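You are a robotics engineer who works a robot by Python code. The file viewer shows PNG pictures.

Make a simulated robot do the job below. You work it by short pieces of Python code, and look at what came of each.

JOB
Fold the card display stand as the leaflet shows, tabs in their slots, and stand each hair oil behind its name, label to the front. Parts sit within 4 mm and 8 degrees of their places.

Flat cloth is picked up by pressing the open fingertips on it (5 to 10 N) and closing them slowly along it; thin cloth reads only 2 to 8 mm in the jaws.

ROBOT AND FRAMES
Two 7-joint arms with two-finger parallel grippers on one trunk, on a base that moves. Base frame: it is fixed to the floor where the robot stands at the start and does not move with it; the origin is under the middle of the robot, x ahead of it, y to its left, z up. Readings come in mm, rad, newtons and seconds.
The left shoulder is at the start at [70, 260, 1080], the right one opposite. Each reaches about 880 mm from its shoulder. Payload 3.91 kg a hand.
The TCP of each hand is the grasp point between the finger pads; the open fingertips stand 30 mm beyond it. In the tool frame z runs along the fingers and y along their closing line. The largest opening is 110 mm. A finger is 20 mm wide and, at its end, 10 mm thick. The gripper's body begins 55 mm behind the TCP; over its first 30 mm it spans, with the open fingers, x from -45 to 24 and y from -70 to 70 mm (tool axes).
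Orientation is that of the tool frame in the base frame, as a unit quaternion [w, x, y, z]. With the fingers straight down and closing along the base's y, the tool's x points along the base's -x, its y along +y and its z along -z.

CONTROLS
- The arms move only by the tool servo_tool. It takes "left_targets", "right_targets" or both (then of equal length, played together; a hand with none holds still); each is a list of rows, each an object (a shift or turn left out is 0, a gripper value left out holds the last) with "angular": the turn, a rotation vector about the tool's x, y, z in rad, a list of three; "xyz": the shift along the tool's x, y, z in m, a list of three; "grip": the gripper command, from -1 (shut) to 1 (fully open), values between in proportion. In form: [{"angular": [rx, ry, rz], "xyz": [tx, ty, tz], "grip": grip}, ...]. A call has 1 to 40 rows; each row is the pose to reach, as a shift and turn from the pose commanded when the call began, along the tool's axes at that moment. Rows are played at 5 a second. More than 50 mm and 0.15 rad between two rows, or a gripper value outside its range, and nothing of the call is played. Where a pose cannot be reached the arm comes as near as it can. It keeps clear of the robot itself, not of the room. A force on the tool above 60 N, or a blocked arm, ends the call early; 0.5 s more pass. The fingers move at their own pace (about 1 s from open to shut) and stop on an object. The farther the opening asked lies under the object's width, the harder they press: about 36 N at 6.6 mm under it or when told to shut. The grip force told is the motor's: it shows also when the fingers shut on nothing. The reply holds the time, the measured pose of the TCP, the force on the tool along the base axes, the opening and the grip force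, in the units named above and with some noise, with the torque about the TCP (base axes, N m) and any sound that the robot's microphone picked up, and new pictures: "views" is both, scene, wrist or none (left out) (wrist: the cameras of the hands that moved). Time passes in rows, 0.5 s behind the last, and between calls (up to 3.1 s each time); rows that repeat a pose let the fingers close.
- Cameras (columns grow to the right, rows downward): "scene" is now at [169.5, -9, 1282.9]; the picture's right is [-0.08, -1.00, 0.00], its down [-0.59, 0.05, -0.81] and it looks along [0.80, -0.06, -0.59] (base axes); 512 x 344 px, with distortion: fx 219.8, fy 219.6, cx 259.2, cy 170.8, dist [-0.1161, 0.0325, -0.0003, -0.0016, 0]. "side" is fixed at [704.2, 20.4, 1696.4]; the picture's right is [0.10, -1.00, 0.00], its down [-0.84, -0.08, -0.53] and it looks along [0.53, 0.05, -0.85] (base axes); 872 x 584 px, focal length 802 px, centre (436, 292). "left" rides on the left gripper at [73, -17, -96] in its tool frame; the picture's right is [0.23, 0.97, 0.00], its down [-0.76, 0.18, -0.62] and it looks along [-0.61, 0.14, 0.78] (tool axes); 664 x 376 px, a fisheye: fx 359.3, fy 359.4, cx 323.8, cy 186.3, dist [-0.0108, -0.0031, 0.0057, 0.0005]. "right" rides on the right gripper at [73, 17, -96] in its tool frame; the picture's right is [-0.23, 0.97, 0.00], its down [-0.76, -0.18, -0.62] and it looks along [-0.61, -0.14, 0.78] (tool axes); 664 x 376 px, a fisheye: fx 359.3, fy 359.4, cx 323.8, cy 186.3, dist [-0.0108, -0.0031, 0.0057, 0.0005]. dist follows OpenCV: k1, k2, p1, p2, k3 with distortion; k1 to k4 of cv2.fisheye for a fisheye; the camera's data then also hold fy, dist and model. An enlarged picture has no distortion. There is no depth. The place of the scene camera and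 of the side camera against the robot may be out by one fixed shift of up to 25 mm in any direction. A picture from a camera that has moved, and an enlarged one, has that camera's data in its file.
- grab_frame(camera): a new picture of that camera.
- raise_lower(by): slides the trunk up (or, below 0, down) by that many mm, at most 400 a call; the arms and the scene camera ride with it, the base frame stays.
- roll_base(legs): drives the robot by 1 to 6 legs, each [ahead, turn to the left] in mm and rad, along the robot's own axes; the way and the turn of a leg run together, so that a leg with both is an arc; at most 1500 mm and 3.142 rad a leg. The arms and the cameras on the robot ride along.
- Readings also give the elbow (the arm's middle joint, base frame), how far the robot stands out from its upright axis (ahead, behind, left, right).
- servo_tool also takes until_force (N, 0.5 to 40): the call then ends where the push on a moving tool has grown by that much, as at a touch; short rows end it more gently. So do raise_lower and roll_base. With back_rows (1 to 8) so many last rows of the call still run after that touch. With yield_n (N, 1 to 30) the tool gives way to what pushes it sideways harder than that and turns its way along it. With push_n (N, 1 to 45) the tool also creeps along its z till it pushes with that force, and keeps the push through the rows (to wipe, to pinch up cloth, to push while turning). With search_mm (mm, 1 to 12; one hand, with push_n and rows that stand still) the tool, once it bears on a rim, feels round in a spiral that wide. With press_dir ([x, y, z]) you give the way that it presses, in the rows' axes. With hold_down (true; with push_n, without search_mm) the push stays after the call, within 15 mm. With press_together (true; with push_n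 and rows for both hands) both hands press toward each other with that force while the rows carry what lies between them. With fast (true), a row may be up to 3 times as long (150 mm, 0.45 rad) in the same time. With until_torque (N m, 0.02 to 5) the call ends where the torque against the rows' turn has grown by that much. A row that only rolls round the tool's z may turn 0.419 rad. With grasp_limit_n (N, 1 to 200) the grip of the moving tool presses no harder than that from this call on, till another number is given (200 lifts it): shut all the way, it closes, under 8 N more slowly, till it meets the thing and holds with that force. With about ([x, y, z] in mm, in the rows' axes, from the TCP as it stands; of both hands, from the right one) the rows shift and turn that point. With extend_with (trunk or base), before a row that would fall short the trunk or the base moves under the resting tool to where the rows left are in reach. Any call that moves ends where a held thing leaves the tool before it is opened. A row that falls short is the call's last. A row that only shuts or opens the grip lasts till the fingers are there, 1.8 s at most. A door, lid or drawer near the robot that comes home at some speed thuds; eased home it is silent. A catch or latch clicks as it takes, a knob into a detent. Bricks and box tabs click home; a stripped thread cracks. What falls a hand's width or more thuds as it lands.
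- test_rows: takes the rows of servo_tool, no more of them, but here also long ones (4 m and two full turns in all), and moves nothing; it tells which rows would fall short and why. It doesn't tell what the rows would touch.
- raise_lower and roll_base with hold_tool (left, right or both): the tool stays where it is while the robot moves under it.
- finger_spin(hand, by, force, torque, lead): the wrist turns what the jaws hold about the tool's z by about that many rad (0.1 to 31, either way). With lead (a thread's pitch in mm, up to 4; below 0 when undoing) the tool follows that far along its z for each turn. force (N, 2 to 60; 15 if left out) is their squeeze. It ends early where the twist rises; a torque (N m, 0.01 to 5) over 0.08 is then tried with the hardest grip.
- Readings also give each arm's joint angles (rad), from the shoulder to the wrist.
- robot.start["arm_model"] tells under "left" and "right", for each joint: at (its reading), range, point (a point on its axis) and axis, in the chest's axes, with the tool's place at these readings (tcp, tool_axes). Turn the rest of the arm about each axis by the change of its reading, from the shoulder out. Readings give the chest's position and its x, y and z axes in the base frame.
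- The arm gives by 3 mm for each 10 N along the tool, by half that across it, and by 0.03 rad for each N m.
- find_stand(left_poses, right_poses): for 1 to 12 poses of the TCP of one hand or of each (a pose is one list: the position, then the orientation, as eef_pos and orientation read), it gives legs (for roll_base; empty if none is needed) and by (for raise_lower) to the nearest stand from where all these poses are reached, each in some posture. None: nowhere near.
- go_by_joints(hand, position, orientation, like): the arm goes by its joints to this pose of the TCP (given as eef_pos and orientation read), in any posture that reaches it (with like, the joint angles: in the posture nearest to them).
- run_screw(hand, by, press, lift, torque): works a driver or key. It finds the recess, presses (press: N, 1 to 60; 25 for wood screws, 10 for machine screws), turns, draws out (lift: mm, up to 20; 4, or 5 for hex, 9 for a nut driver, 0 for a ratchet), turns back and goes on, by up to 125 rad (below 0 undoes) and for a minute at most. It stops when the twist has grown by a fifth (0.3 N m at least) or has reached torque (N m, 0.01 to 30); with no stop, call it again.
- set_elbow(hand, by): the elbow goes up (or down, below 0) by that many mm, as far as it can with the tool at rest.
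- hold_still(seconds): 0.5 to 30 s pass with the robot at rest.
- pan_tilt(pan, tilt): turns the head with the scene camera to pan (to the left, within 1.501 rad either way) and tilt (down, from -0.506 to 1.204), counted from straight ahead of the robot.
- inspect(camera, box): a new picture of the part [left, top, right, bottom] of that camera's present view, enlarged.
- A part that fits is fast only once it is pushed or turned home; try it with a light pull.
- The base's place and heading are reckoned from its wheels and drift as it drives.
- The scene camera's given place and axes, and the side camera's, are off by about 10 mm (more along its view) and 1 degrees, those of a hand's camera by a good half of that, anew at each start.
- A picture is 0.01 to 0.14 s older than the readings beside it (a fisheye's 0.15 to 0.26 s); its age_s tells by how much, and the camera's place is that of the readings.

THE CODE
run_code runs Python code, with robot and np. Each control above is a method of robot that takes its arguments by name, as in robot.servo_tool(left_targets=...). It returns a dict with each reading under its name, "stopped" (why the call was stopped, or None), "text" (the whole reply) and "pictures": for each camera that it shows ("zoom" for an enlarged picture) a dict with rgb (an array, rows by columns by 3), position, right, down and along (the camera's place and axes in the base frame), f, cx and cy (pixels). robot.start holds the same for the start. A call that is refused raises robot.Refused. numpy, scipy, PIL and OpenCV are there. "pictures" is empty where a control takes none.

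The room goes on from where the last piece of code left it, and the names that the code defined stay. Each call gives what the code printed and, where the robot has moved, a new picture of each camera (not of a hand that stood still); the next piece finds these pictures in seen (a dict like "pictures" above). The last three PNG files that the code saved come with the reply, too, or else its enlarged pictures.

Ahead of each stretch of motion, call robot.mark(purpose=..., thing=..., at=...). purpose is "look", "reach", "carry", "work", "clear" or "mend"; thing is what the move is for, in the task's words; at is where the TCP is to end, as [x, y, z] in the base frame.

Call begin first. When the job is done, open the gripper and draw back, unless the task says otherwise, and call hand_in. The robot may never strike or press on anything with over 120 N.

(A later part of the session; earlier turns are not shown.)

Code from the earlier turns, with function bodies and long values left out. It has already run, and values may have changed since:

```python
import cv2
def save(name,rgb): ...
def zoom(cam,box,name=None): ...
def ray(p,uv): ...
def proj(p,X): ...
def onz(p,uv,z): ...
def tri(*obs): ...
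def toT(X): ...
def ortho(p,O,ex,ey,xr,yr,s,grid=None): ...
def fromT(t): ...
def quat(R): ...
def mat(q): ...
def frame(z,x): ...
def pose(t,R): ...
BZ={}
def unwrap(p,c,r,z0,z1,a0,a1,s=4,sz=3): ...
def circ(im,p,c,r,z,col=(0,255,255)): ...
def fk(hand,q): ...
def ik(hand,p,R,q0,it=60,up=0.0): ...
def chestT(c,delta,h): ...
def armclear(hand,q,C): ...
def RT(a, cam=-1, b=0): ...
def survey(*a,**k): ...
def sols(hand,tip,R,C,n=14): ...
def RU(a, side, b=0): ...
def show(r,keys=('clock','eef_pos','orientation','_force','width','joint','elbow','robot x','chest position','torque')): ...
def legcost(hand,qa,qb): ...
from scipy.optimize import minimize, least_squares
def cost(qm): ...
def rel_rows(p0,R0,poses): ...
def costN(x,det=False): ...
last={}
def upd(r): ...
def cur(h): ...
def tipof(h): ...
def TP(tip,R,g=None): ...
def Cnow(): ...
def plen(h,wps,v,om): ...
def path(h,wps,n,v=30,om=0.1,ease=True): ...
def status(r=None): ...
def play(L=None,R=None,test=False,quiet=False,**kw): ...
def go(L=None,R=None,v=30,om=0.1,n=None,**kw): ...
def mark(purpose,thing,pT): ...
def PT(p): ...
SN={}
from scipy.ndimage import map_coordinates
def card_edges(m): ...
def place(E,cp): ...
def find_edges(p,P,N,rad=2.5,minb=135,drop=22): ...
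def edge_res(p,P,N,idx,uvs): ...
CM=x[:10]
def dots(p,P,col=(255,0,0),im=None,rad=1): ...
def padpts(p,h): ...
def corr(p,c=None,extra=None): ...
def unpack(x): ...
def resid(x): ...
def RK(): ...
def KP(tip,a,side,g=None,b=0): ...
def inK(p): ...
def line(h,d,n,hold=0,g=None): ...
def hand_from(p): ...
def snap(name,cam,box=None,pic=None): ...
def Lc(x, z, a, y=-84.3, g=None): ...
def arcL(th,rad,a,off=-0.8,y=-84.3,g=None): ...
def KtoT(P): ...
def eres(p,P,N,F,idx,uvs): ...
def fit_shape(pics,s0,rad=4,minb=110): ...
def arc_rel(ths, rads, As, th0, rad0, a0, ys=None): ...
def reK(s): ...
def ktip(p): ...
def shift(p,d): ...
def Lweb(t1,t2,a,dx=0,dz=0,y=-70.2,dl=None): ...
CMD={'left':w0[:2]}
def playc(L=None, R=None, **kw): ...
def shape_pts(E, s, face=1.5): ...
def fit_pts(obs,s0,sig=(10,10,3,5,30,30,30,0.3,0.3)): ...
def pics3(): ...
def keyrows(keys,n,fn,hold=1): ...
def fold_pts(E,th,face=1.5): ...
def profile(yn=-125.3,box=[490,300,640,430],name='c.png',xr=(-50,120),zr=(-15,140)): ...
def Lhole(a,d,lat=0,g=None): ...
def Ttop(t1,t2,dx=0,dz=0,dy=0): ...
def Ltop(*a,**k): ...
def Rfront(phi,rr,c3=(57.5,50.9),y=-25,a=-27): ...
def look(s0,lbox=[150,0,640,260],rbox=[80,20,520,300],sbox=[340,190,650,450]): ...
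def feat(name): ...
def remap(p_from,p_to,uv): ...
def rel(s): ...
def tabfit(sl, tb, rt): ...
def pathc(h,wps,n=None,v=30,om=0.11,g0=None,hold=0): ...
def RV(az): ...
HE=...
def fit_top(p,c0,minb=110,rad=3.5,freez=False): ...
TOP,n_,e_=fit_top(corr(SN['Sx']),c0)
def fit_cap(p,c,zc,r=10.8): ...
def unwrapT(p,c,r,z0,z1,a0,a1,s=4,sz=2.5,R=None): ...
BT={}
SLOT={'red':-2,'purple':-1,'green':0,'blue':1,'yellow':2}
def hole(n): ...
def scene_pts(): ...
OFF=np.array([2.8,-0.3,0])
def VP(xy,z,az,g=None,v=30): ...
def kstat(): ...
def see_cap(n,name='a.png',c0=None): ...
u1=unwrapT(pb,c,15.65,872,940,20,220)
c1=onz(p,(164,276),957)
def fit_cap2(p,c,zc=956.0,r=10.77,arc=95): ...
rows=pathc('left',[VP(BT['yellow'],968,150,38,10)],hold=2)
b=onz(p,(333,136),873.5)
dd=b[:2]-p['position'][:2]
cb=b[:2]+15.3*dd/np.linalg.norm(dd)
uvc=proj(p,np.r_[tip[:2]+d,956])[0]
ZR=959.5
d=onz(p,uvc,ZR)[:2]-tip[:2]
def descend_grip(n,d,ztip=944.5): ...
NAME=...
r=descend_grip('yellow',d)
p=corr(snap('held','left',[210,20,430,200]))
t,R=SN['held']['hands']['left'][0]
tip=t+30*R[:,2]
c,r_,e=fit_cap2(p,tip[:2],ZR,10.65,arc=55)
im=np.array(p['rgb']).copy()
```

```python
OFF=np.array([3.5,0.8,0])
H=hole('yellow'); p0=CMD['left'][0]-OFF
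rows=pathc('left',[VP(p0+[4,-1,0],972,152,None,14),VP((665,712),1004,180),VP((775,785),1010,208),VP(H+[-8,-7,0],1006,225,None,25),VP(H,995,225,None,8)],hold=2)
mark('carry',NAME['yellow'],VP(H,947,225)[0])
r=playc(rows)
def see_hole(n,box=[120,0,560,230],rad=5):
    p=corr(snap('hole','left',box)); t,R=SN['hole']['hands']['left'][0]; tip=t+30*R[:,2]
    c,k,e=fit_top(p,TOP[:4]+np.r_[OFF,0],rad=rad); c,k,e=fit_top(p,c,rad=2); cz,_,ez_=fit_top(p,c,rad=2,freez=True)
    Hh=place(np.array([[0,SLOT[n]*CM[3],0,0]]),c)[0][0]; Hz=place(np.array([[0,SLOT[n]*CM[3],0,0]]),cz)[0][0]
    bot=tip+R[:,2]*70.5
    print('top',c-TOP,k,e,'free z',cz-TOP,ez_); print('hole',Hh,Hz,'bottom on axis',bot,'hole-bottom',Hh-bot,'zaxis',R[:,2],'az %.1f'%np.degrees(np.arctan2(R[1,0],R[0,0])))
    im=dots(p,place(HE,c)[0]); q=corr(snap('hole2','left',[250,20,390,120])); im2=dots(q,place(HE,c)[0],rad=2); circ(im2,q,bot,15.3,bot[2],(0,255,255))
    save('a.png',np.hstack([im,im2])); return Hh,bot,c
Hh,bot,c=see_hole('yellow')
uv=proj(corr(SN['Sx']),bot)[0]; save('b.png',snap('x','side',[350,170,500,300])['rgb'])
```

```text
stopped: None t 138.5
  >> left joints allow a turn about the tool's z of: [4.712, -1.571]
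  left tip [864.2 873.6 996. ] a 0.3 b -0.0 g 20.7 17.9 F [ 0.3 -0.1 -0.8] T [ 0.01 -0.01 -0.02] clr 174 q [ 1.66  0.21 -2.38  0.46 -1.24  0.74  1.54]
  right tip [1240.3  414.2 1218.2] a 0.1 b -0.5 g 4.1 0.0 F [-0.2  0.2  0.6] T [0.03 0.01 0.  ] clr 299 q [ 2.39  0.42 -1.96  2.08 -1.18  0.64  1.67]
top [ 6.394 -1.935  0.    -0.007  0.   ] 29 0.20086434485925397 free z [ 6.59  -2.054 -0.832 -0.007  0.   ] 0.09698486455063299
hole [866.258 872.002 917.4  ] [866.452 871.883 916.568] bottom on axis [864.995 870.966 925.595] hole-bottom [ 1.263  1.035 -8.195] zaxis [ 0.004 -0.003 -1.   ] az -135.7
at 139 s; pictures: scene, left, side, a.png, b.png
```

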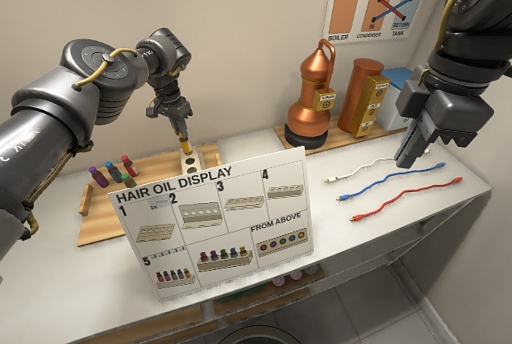

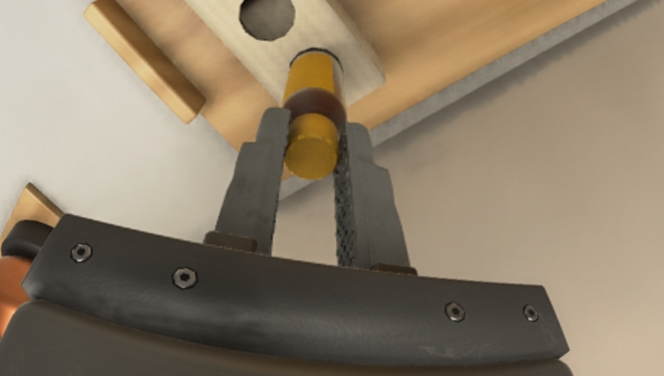

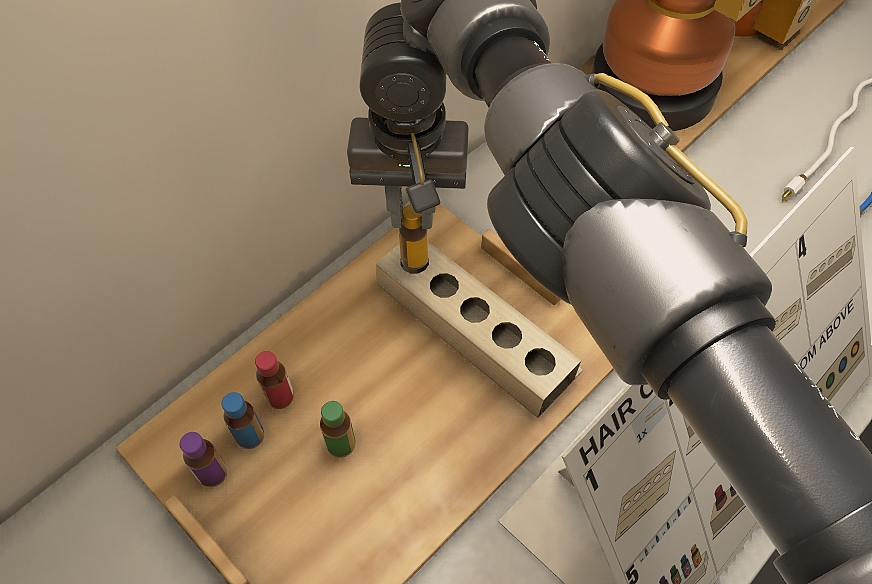

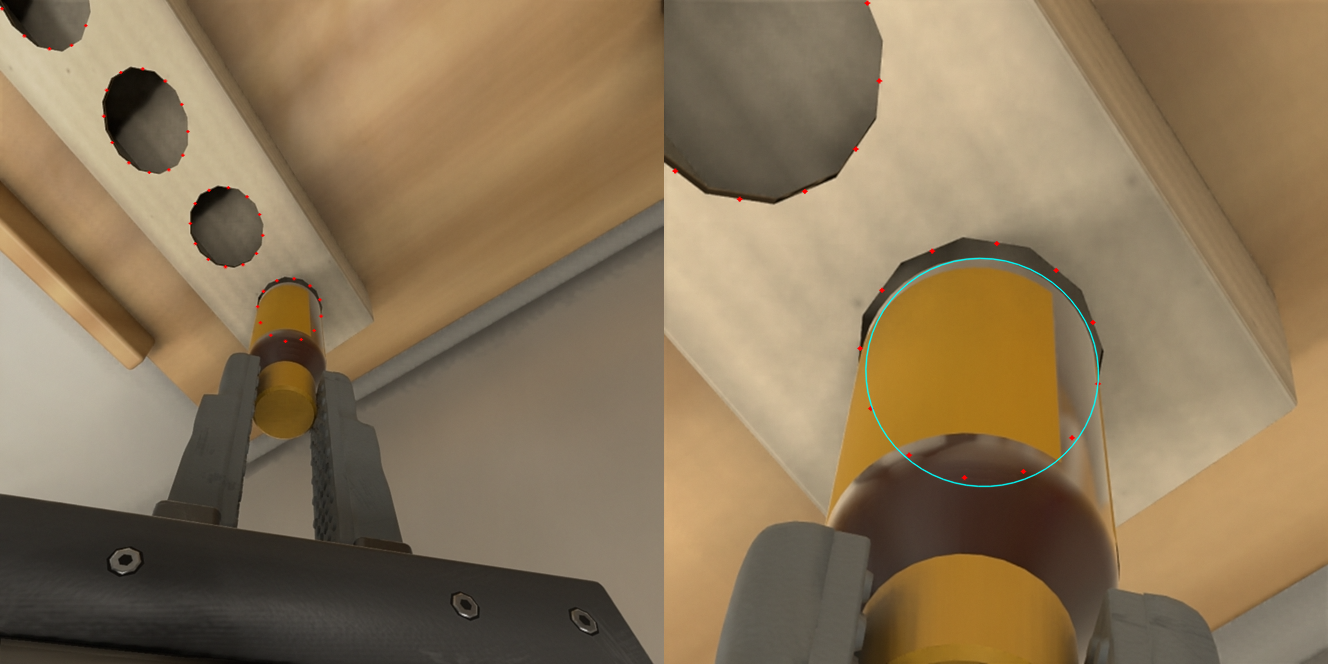

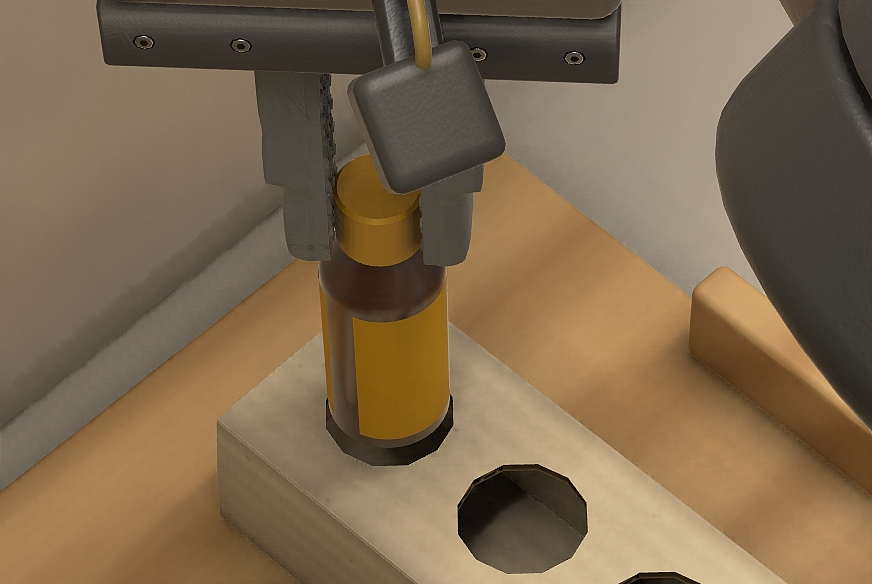

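```python
def insert(n,d,depth):
    p0,R=CMD['left']; d=np.array(d[:2],float)
    zs=[1.5,4,7,10]+list(np.arange(14.5,depth-3,4.8))+[depth-1.5,depth,depth+1.2,depth+2.4,depth+3.6]
    rows=[(p0+np.r_[d*min(1,0.7+0.3*i),-z],R,None) for i,z in enumerate(zs)]
    mark('carry',NAME[n],p0+np.r_[d,-depth]); r=playc(rows,until_force=3)
    if r['stopped']: CMD['left']=(np.r_[rows[-1][0][:2],cur('left')[0][2]],R)
    return r
r=insert('yellow',(1.1,1.1),49)
Hh,bot,c=see_hole('yellow'); save('b.png',snap('x','side',[350,170,500,300])['rgb'])
```

```text
stopped: stopped in row 16 (left hand): the force on the tool changed by as much as was asked; the commanded pose now lies on the row's line, as far along as the tool got t 142.2
  >> left joints allow a turn about the tool's z of: [4.712, -1.396]
  >> stopped in row 16 (left hand): the force on the tool changed by as much as was asked; the commanded pose now lies on the row's line, as far along as the tool got
  left tip [865.2 874.1 948.6] a 0.2 b -0.0 g 20.7 17.6 F [-0.5  0.1  0.4] T [-0.01  0.06  0.03] clr 142 q [ 1.56  0.18 -2.44  0.4  -1.13  0.78  1.6 ]
  right tip [1240.2  413.9 1218.2] a 0.1 b -0.5 g 4.1 0.1 F [ 0.7  1.4 -0.2] T [0.01 0.01 0.05] clr 300 q [ 2.39  0.42 -1.96  2.08 -1.19  0.64  1.67]
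top [ 4.886 -1.175  0.    -0.009  0.   ] 24 0.6832452219917904 free z [ 5.685 -1.337 -2.47  -0.007  0.   ] 0.07055245423733422
hole [864.886 872.771 917.4  ] [865.516 872.597 914.93 ] bottom on axis [865.186 872.773 875.509] hole-bottom [-0.3   -0.002 41.891] zaxis [ 0.001 -0.    -1.   ] az -135.7
at 142 s; pictures: scene, left, side, a.png, b.png
```

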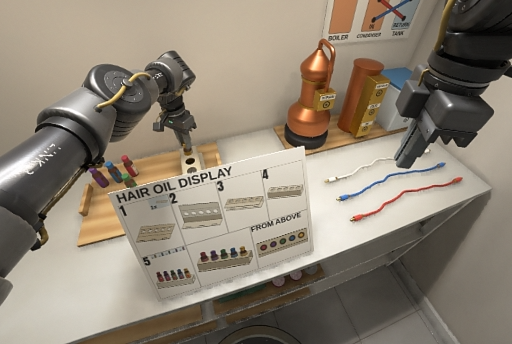

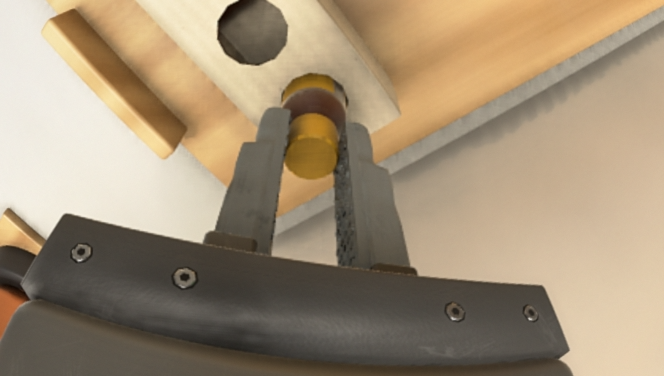

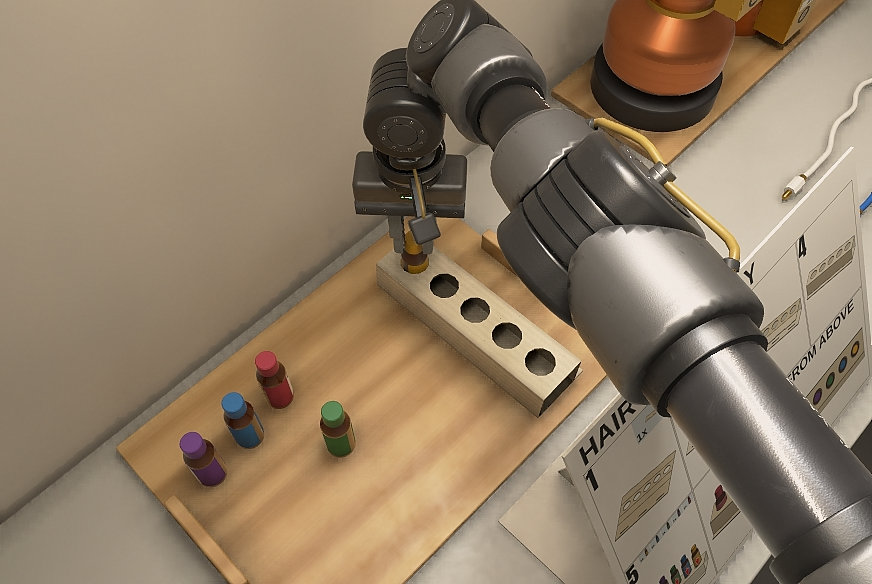

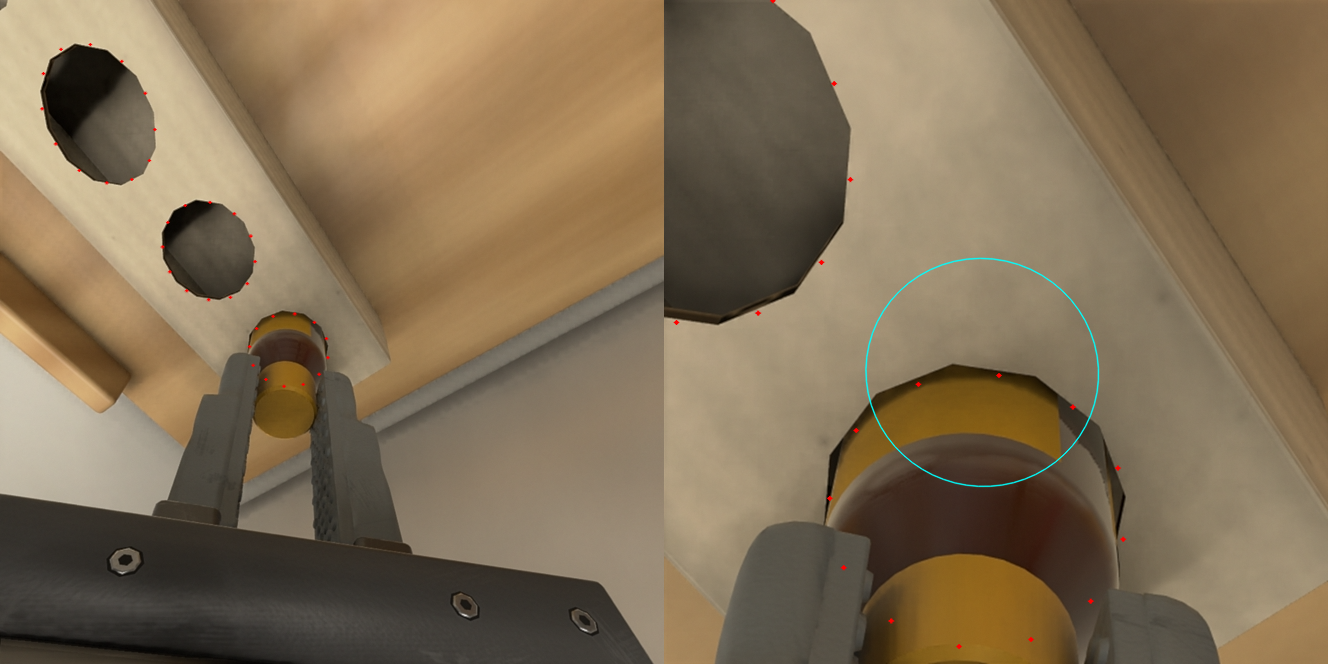

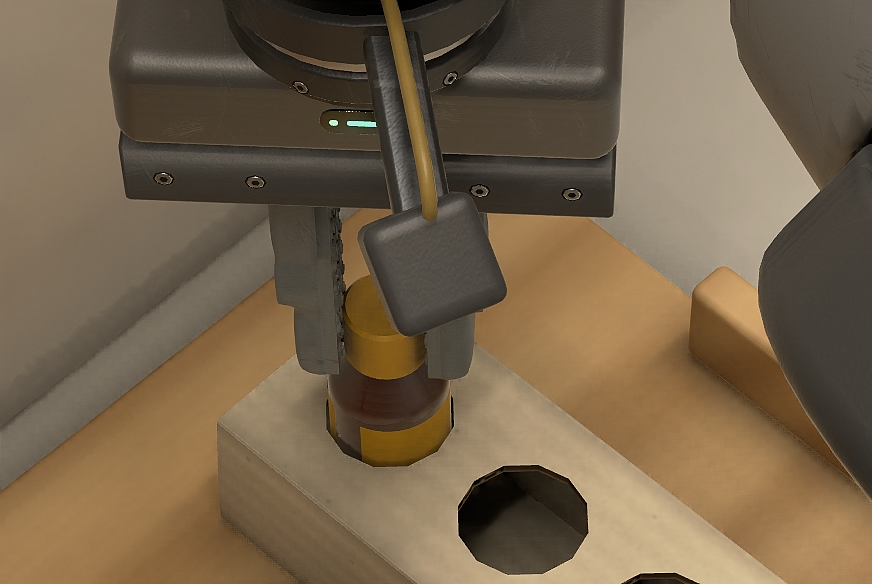

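```python
p=corr(SN['x']); u_=unwrapT(p,hole('yellow'),15.6,905,940,160,300,s=5,sz=4); save('b.png',u_)
row=u_[int((940-924)*4)].astype(float); g_=np.abs(np.diff(row[:,0]-row[:,2])); j=100+np.argmax(g_[100:350]); print('gap edge',160+j/5,'want 202.1')
def release_to(n_prev,n,az,via):
    p0,R=CMD['left']; az0=np.degrees(np.arctan2(R[1,0],R[0,0]))%360
    mark('clear',NAME[n_prev],p0+[0,0,28]); playc([(p0,R,34),(p0+[0,0,5],R,None),(p0+[0,0,15],R,None),(p0+[0,0,28],R,None)])
    wps=[VP(v[:2],v[2],az0+(az-az0)*(i+1)/(len(via)+1),38) for i,v in enumerate(via)]+[VP(BT[n],982,az,38,25),VP(BT[n],970,az,38,8)]
    mark('reach',NAME[n],VP(BT[n],944.5,az)[0]); return playc(pathc('left',wps,hold=1,om=0.13))
for n in ('blue','green','purple','red'):
    p=corr(dict(PT(BZ[n]),cam='side')); BT[n]=onz(p,proj(p,np.r_[BT[n],957.])[0],ZR)[:2]
def see_cap(n,name='a.png',c0=None):
    p=corr(snap('cap','left',[210,20,430,200])); t,R=SN['cap']['hands']['left'][0]; tip=t+30*R[:,2]
    c,r_,e=fit_cap2(p,BT[n]+OFF[:2] if c0 is None else c0,ZR,10.7)
    az=np.degrees(np.arctan2(R[1,0],R[0,0]))%360
    print('cap',c,'map diff',c-BT[n],'r %.2f e %.2f'%(r_,e),'tip',tip,'cap-tip',c-tip[:2],'az %.1f'%az,'zaxis',R[:,2])
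    im=np.array(p['rgb']).copy(); circ(im,p,c,r_,ZR,(0,255,255)); circ(im,p,c,15.3,873.5,(255,0,0))
    a0=round((az+10)/10)*10-80; save(name,np.vstack([im,unwrapT(p,c,15.6,872,940,a0,a0+166)]))
    return c-tip[:2]
if abs(160+j/5-202.1)<3.5:
    OFF=np.array([4.5,2.5,0])
    r=release_to('yellow','blue',170,[(830,865,995),(700,850,1000)])
    d=see_cap('blue'); save('c.png',snap('Sx','side',[340,170,620,430])['rgb'])
```

```text
gap edge 202.6 want 202.1
stopped: None t 143.7
  >> left joints allow a turn about the tool's z of: [4.712, -1.571]
  left tip [866.5 872.  977.3] a 0.2 b 0.1 g 33.6 0.1 F [0.1 1.  0.5] T [ 0.01 -0.02  0.  ] clr 161 q [ 1.62  0.2  -2.39  0.44 -1.2   0.74  1.56]
  right tip [1240.2  413.8 1218.4] a 0.1 b -0.5 g 4.1 0.0 F [-0.2 -0.2  0.2] T [ 0.01 -0.    0.02] clr 300 q [ 2.39  0.42 -1.96  2.08 -1.19  0.64  1.67]
stopped: None t 147.0
  >> left joints allow a turn about the tool's z of: [3.491, -2.793]
  left tip [604.3 846.1 968.2] a 0.2 b -0.4 g 37.5 0.0 F [-0.5  0.5  0.5] T [-0.03  0.    0.01] clr 229 q [ 1.75  0.84 -2.26  0.94 -1.18  0.42  0.39]
  right tip [1240.1  414.1 1218.3] a 0.1 b -0.5 g 4.1 0.0 F [-0.8 -0.6 -0.8] T [-0.01  0.    0.  ] clr 299 q [ 2.39  0.42 -1.96  2.08 -1.19  0.64  1.67]
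cap [603.101 848.125] map diff [4.67 3.12] r 10.71 e 0.04 tip [605.111 846.035 968.284] cap-tip [-2.01  2.09] az 169.7 zaxis [ 0.003 -0.006 -1.   ]
at 147 s; pictures: scene, left, side, b.png, a.png, c.png
```

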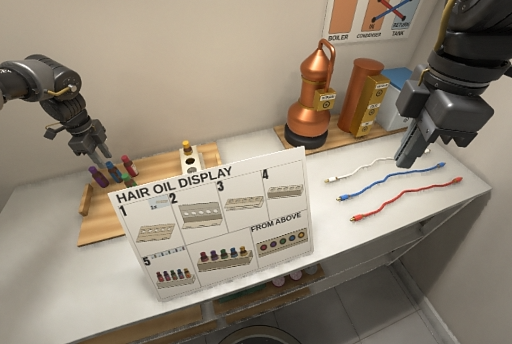

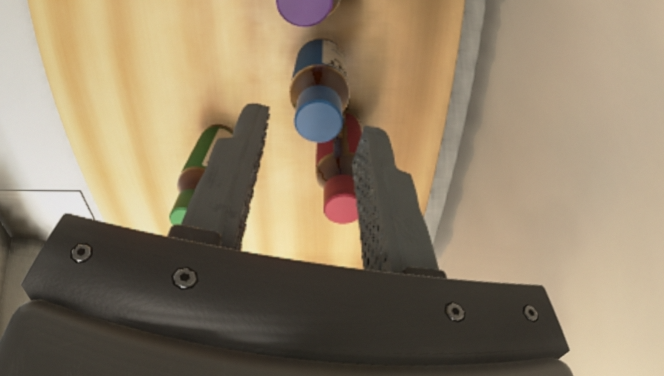

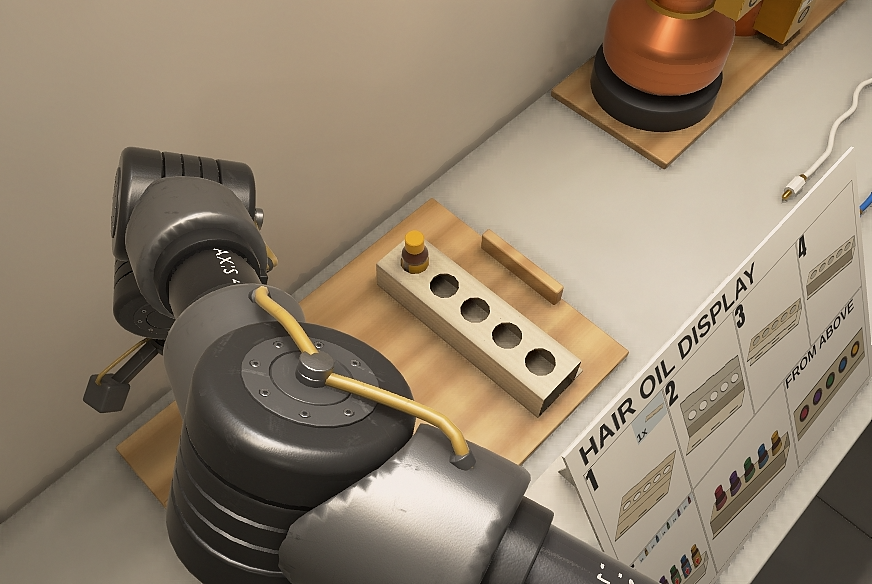

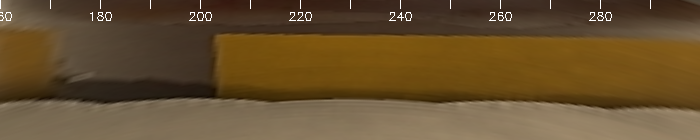

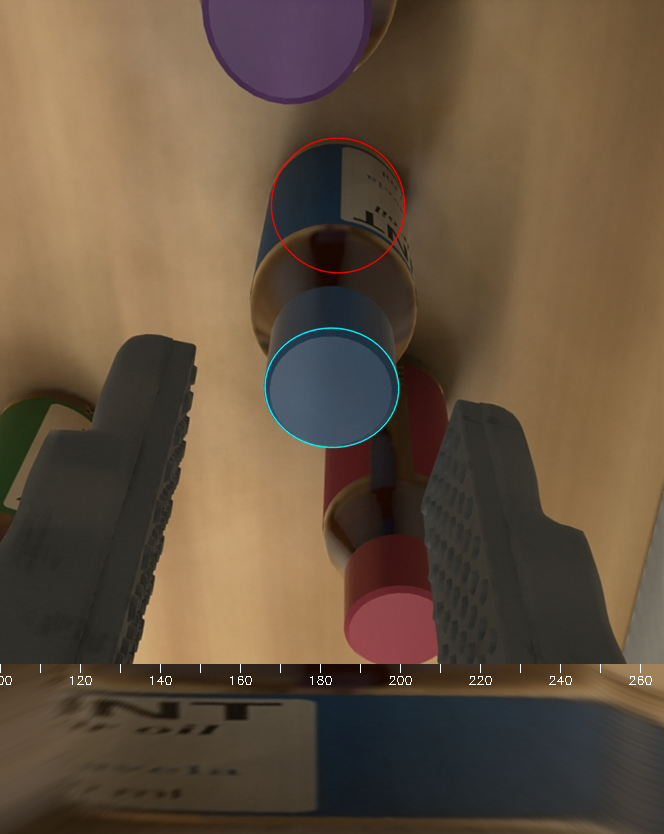

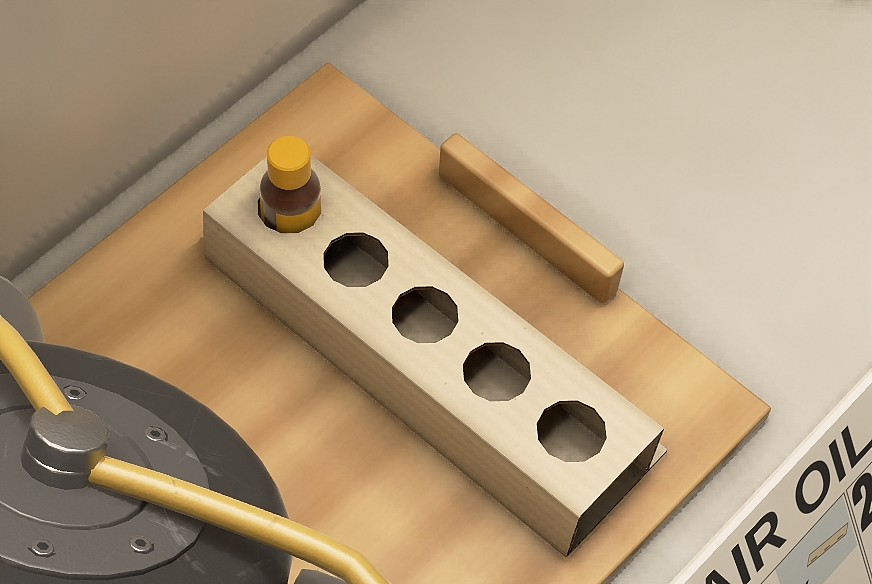

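```python
r=descend_grip('blue',np.array([-1.6,2.1]))
assert 19<last['left_width']<22.5
zp=tipof('left')[2]
OFF=np.array([5.0,-0.5,0])
H=hole('blue'); p0=CMD['left'][0]-OFF
rows=pathc('left',[VP(p0,985,168,None,16),VP((625,830),1038,150),VP((700,815),1042,118),VP((800,820),1020,75),VP(H+[-8,-2,0],1005,53,None,25),VP(H,995,51,None,8)],hold=2,om=0.135)
mark('carry',NAME['blue'],VP(H,947,51)[0])
r=playc(rows)
Hh,bot,c=see_hole('blue',box=[100,0,560,260]); save('b.png',snap('x','side',[380,195,530,325])['rgb'])
```

```text
stopped: None t 149.4
  >> left joints allow a turn about the tool's z of: [3.491, -2.967]
  left tip [604.1 849.1 943.6] a 0.1 b -0.4 g 20.6 17.3 F [-0.1  0.   0.1] T [-0.01  0.    0.  ] clr 216 q [ 1.68  0.82 -2.26  0.89 -1.13  0.44  0.38]
  right tip [1240.2  413.9 1218.3] a 0.1 b -0.5 g 4.1 0.1 F [-0.3  0.1  0.7] T [ 0.01 -0.    0.01] clr 300 q [ 2.39  0.42 -1.96  2.08 -1.19  0.64  1.67]
stopped: None t 154.3
  >> left joints allow a turn about the tool's z of: [1.92, -4.363]
  left tip [870.  824.7 994.5] a 0.2 b -0.1 g 20.6 16.8 F [-0.4 -0.9 -1.2] T [ 0.01 -0.02  0.01] clr 208 q [ 1.77  0.42 -2.21  1.04 -1.17  0.44 -1.18]
  right tip [1240.4  413.9 1218.3] a 0.1 b -0.5 g 4.1 0.0 F [-0.8 -1.2 -0.4] T [-0.03  0.01 -0.02] clr 300 q [ 2.39  0.42 -1.96  2.08 -1.19  0.64  1.67]
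top [ 5.488  2.104  0.    -0.007  0.   ] 19 0.19263807087739018 free z [ 5.379  1.596 -0.76  -0.006  0.   ] 0.12221072423773058
hole [868.758 829.111 917.4  ] [868.609 828.599 916.64 ] bottom on axis [870.822 824.855 924.091] hole-bottom [-2.064  4.256 -6.691] zaxis [ 0.004 -0.    -1.   ] az 50.7
at 154 s; pictures: scene, left, side, a.png, b.png
```

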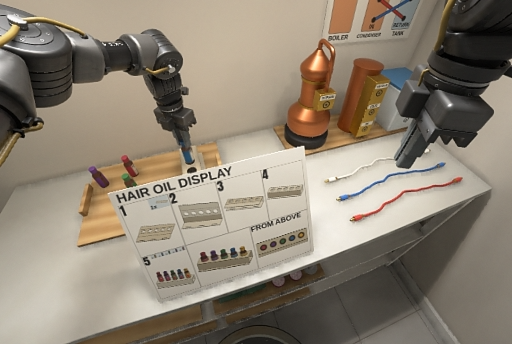

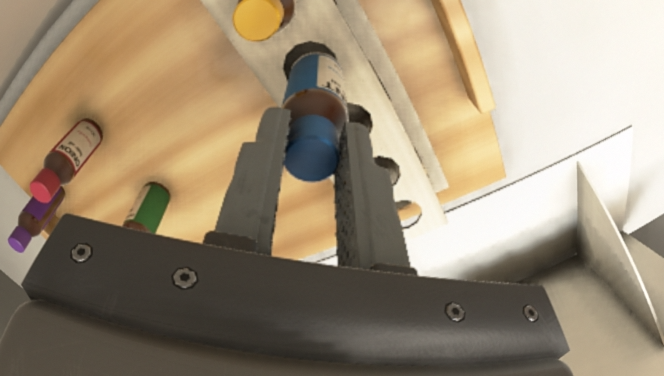

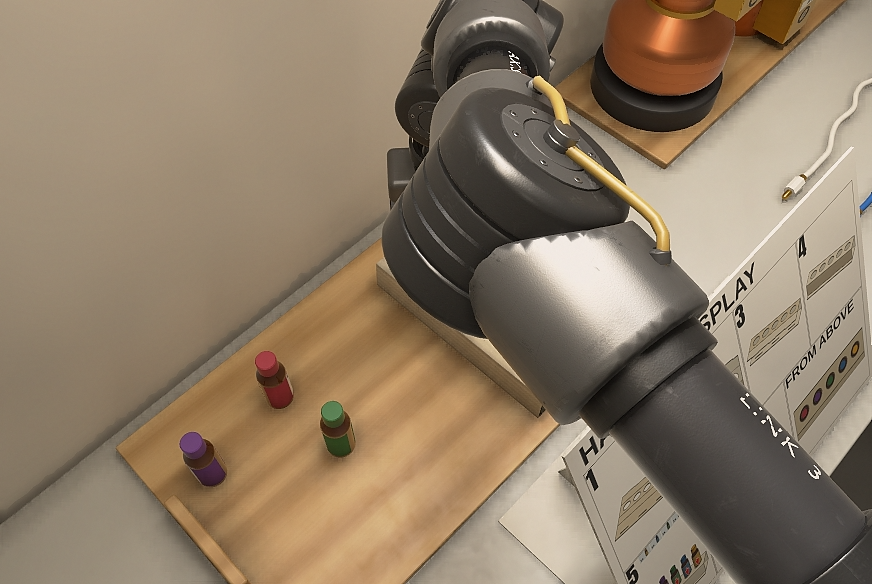

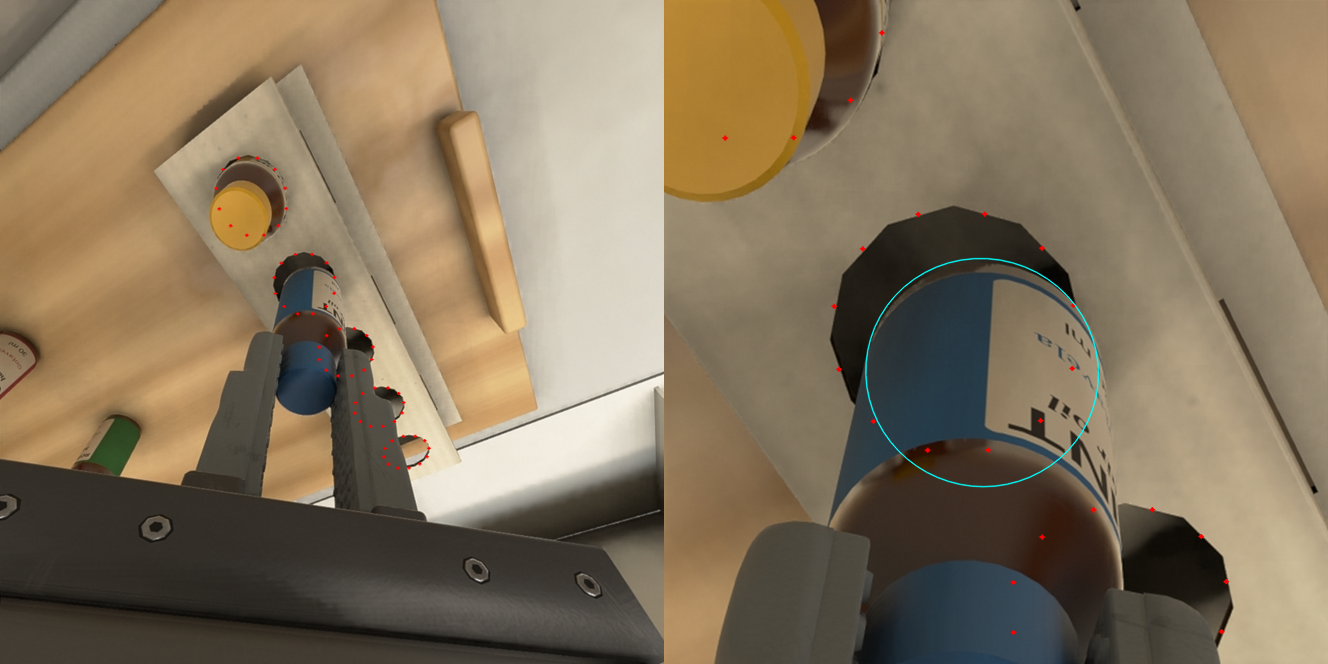

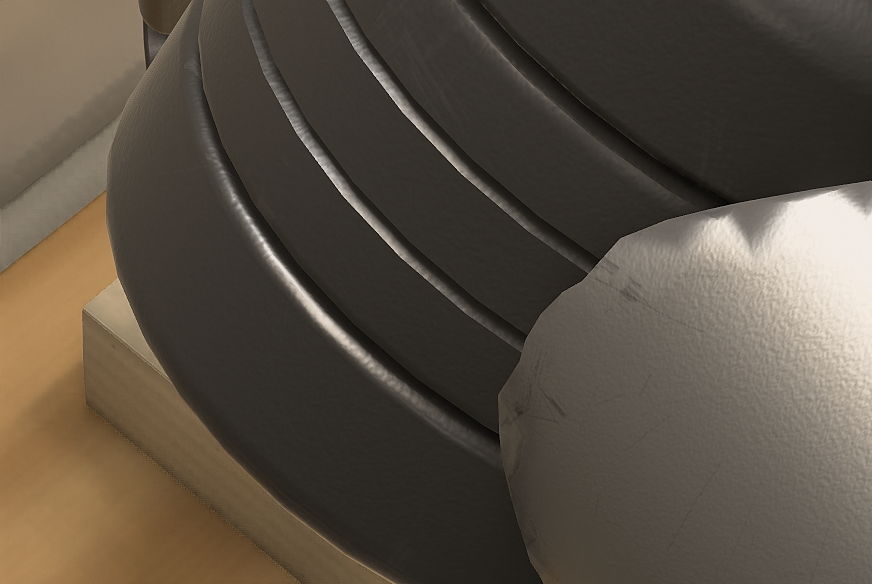

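```python
def nudge(n,d,dz):
    p0,R=CMD['left']; rows=[(p0+np.r_[np.array(d)*f,-dz*f],R,None) for f in (0.55,1,1)]
    return playc(rows)
r=nudge('blue',(-1.8,4.2),3)
Hh,bot,c=see_hole('blue',box=[100,0,560,260])
d=(Hh-bot)[:2]+[0.3,0.55]; print(d)
if np.linalg.norm(d)<2.2:
    r=insert('blue',0.7*d,bot[2]-876.5)
    Hh,bot,c=see_hole('blue',box=[100,0,560,260])
    t,R=SN['hole2']['hands']['left'][0]
    save('b.png',unwrapT(corr(SN['hole2']),bot,15.6,905,940,0,130,s=5,sz=4))
```

```text
stopped: None t 155.2
  >> left joints allow a turn about the tool's z of: [1.92, -4.363]
  left tip [869.3 829.2 991.7] a 0.2 b -0.4 g 20.6 17.1 F [-0.3  0.5 -0.6] T [-0.02 -0.01  0.  ] clr 205 q [ 1.76  0.41 -2.22  1.01 -1.16  0.45 -1.2 ]
  right tip [1240.2  414.2 1218.3] a 0.1 b -0.5 g 4.1 0.1 F [ 0.3  0.3 -0.8] T [0. 0. 0.] clr 299 q [ 2.39  0.42 -1.96  2.08 -1.18  0.64  1.67]
top [ 4.506  2.451  0.    -0.004  0.   ] 20 0.3330363876352873 free z [ 4.43   1.056 -1.84  -0.005  0.   ] 0.06019901888286809
hole [867.67  829.449 917.4  ] [867.629 828.057 915.56 ] bottom on axis [868.882 827.277 919.236] hole-bottom [-1.212  2.172 -1.836] zaxis [ 0.004 -0.005 -1.   ] az 50.8
[-0.912  2.722]
at 155 s; pictures: scene, left, side, a.png
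```

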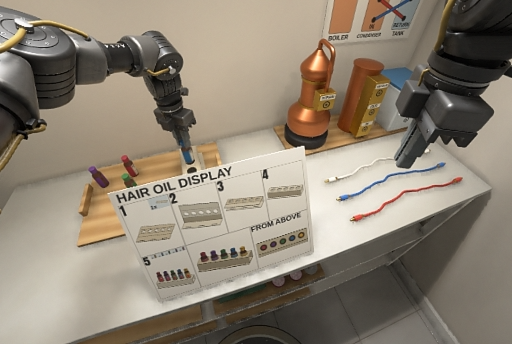

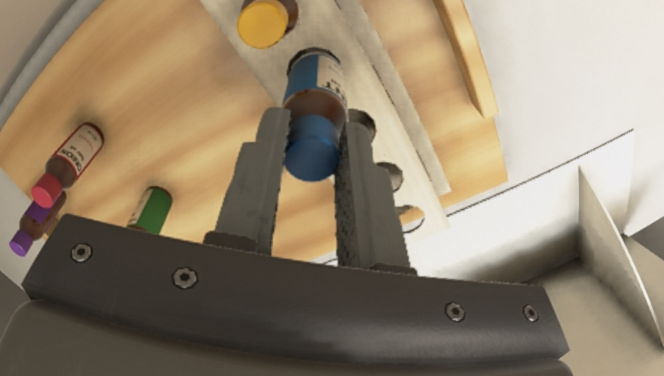

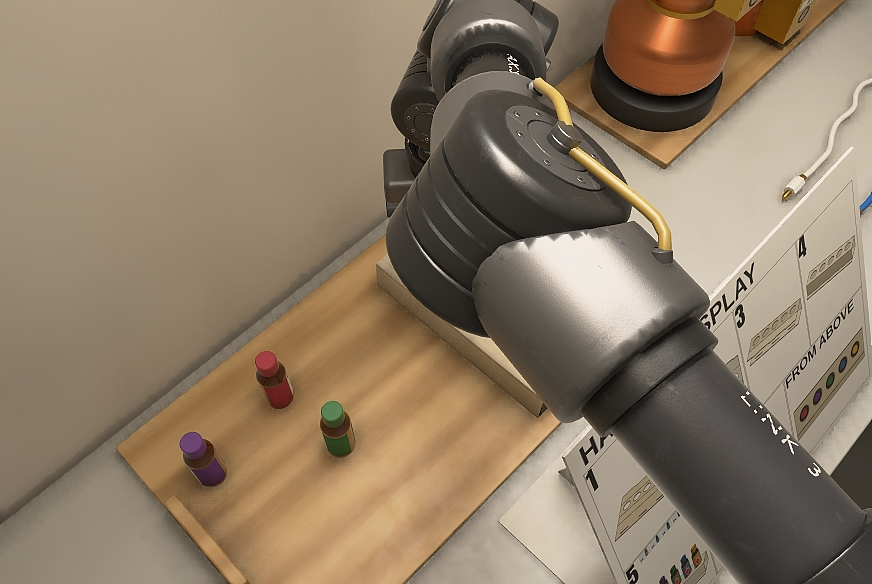

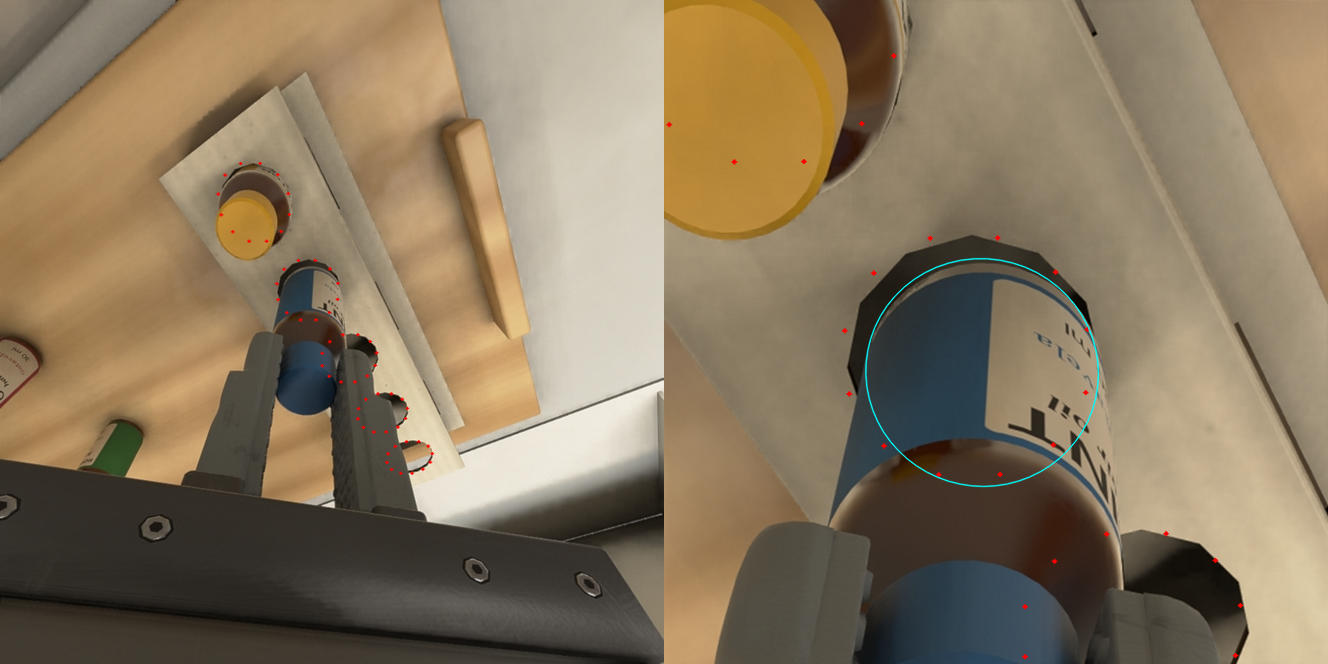

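```python
def see_hole(n,box=[100,0,560,260],rad=5):
    p=corr(snap('hole','left',box)); t,R=SN['hole']['hands']['left'][0]; tip=t+30*R[:,2]
    c,k,e=fit_top(p,TOP[:4]+np.r_[OFF,-0.006],rad=rad,minb=90); c,k,e=fit_top(p,c,rad=2.5,freez=True,minb=90)
    Hh=place(np.array([[0,SLOT[n]*CM[3],0,0]]),c)[0][0]; bot=tip+R[:,2]*70.5; az=np.degrees(np.arctan2(R[1,0],R[0,0]))
    print('top',c-TOP,k,e,'hole',Hh,'bottom on axis',bot,'hole-bottom',Hh-bot,'zaxis',R[:,2],'az %.1f'%az,'front %.1f'%np.degrees(c[3]))
    im=dots(p,place(HE,c)[0]); q=corr(snap('hole2','left',[250,20,390,120])); im2=dots(q,place(HE,c)[0],rad=2); circ(im2,q,bot,15.3,bot[2],(0,255,255))
    save('a.png',np.hstack([im,im2]))
    a0=round((az+13)/10)*10-70; save('b.png',unwrapT(q,tip+R[:,2]*40,15.6,bot[2]-2,bot[2]+66,a0,a0+140,s=5,sz=3))
    return Hh,bot,c
r=insert('blue',(-0.9,1.1),44.5)
Hh,bot,c=see_hole('blue')
```

```text
stopped: stopped in row 14 (left hand): the force on the tool changed by as much as was asked; the commanded pose now lies on the row's line, as far along as the tool got t 158.5
  >> left joints allow a turn about the tool's z of: [1.92, -4.538]
  >> stopped in row 14 (left hand): the force on the tool changed by as much as was asked; the commanded pose now lies on the row's line, as far along as the tool got
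  left tip [866.6 830.1 945.2] a 0.2 b -0.1 g 20.6 16.7 F [-0.3 -0.9  0.5] T [0.   0.01 0.02] clr 176 q [ 1.66  0.4  -2.16  0.94 -1.15  0.39 -1.24]
  right tip [1240.3  414.  1218.2] a 0.1 b -0.5 g 4.1 0.1 F [-0.3  0.2  0.1] T [-0.03 -0.03  0.  ] clr 298 q [ 2.39  0.42 -1.96  2.08 -1.18  0.64  1.68]
top [ 4.445  1.044 -0.658 -0.015  0.   ] 24 0.22150246661263528 hole [868.088 828.076 916.742] bottom on axis [867.389 828.52  874.824] hole-bottom [ 0.699 -0.445 41.917] zaxis [ 0.004 -0.004 -1.   ] az 50.8 front 3.7
at 159 s; pictures: scene, left, side, a.png, b.png
```

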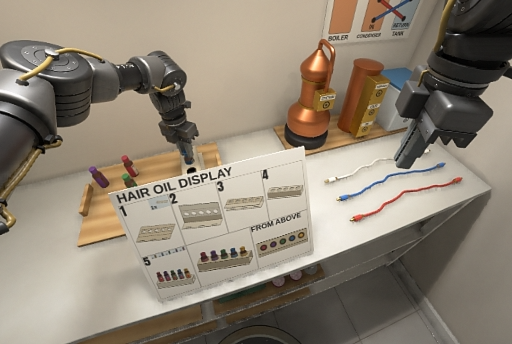

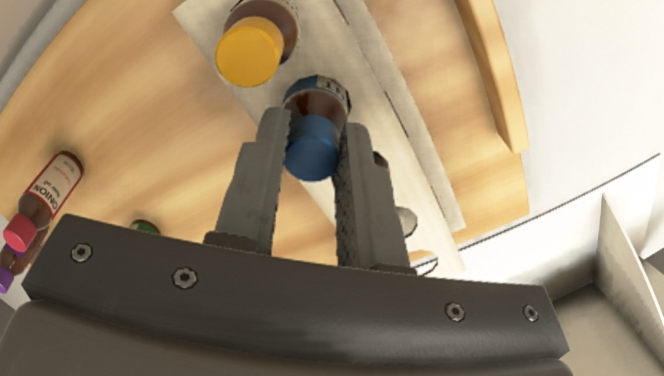

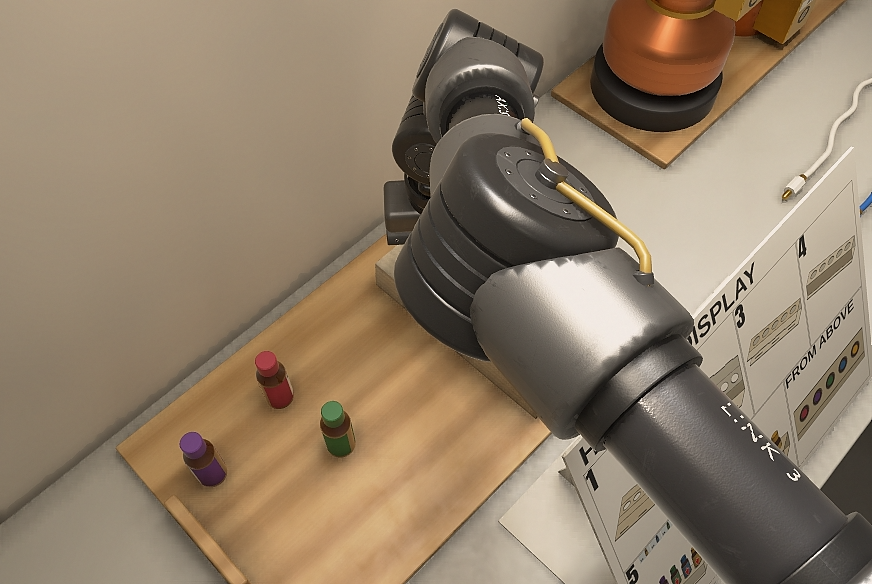

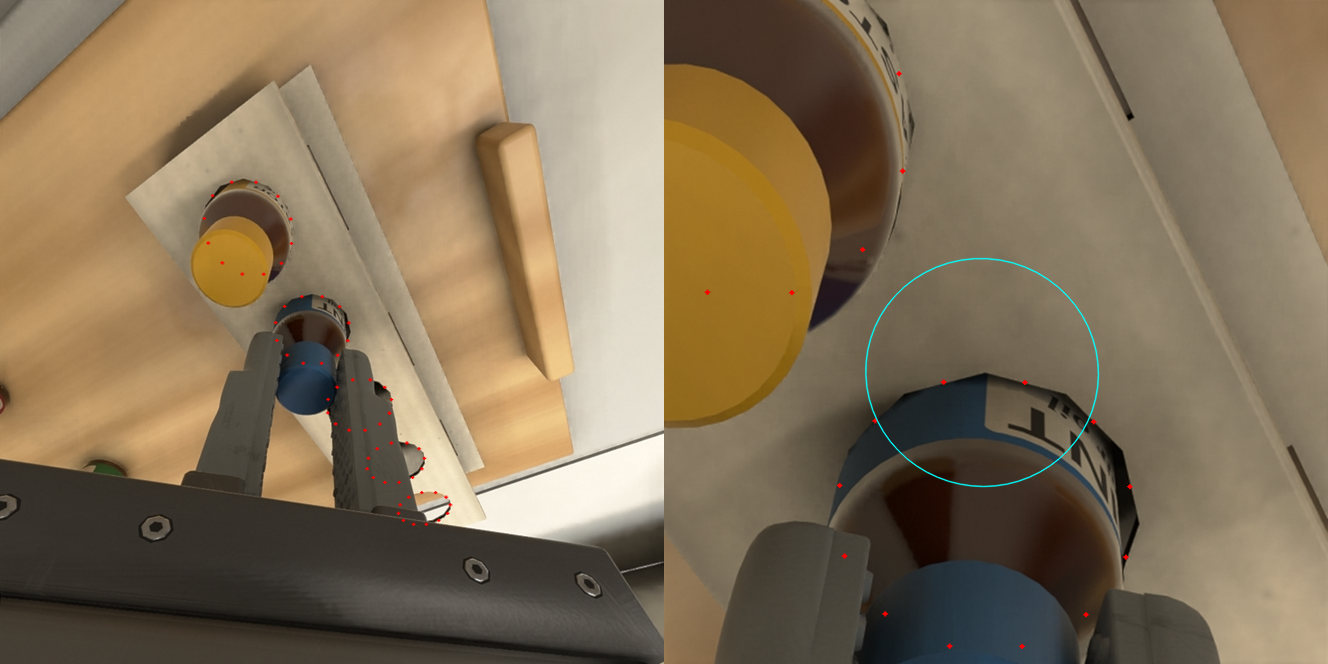

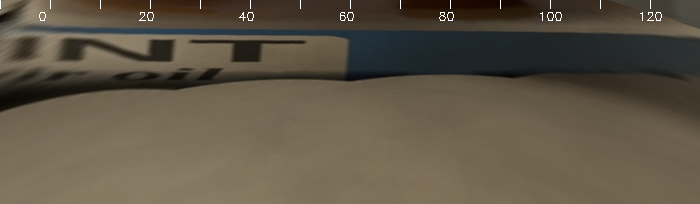

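```python
OFF=np.array([4.0,3.0,0])
r=release_to('blue','green',165,[(835,822,992),(740,790,998)])
d=see_cap('green'); save('c.png',snap('Sx','side',[340,170,620,430])['rgb'])
print(fit_top(corr(SN['Sx']),TOP)[0]-TOP)
```

```text
stopped: None t 160.2
  >> left joints allow a turn about the tool's z of: [1.92, -4.363]
  left tip [868.4 830.1 975.1] a 0.2 b -0.1 g 34.7 0.0 F [1.2 0.5 0.2] T [0.   0.   0.01] clr 191 q [ 1.71  0.41 -2.16  0.96 -1.19  0.41 -1.24]
  right tip [1240.3  413.8 1218.3] a 0.1 b -0.5 g 4.1 0.1 F [-1.2 -1.5 -0.5] T [-0.04 -0.02 -0.01] clr 299 q [ 2.39  0.42 -1.96  2.08 -1.18  0.64  1.68]
stopped: None t 164.4
  >> left joints allow a turn about the tool's z of: [3.665, -2.443]
  left tip [671.3 774.2 971.3] a 0.3 b -0.3 g 37.6 0.0 F [ 0.1 -0.4  0.7] T [ 0.01 -0.01 -0.01] clr 218 q [ 1.75  0.97 -2.03  1.44 -1.27  0.15  0.62]
  right tip [1240.1  414.1 1218.3] a 0.1 b -0.5 g 4.1 0.1 F [-1.1  0.4 -0.9] T [ 0.02  0.03 -0.02] clr 298 q [ 2.39  0.42 -1.96  2.08 -1.18  0.64  1.67]
cap [669.071 775.824] map diff [3.701 3.53 ] r 10.48 e 0.03 tip [670.8   774.836 970.296] cap-tip [-1.73   0.988] az 164.7 zaxis [ 0.006 -0.005 -1.   ]
[-1.628  0.342  0.    -0.007  0.   ]
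at 164 s; pictures: scene, left, side, a.png, c.png
```

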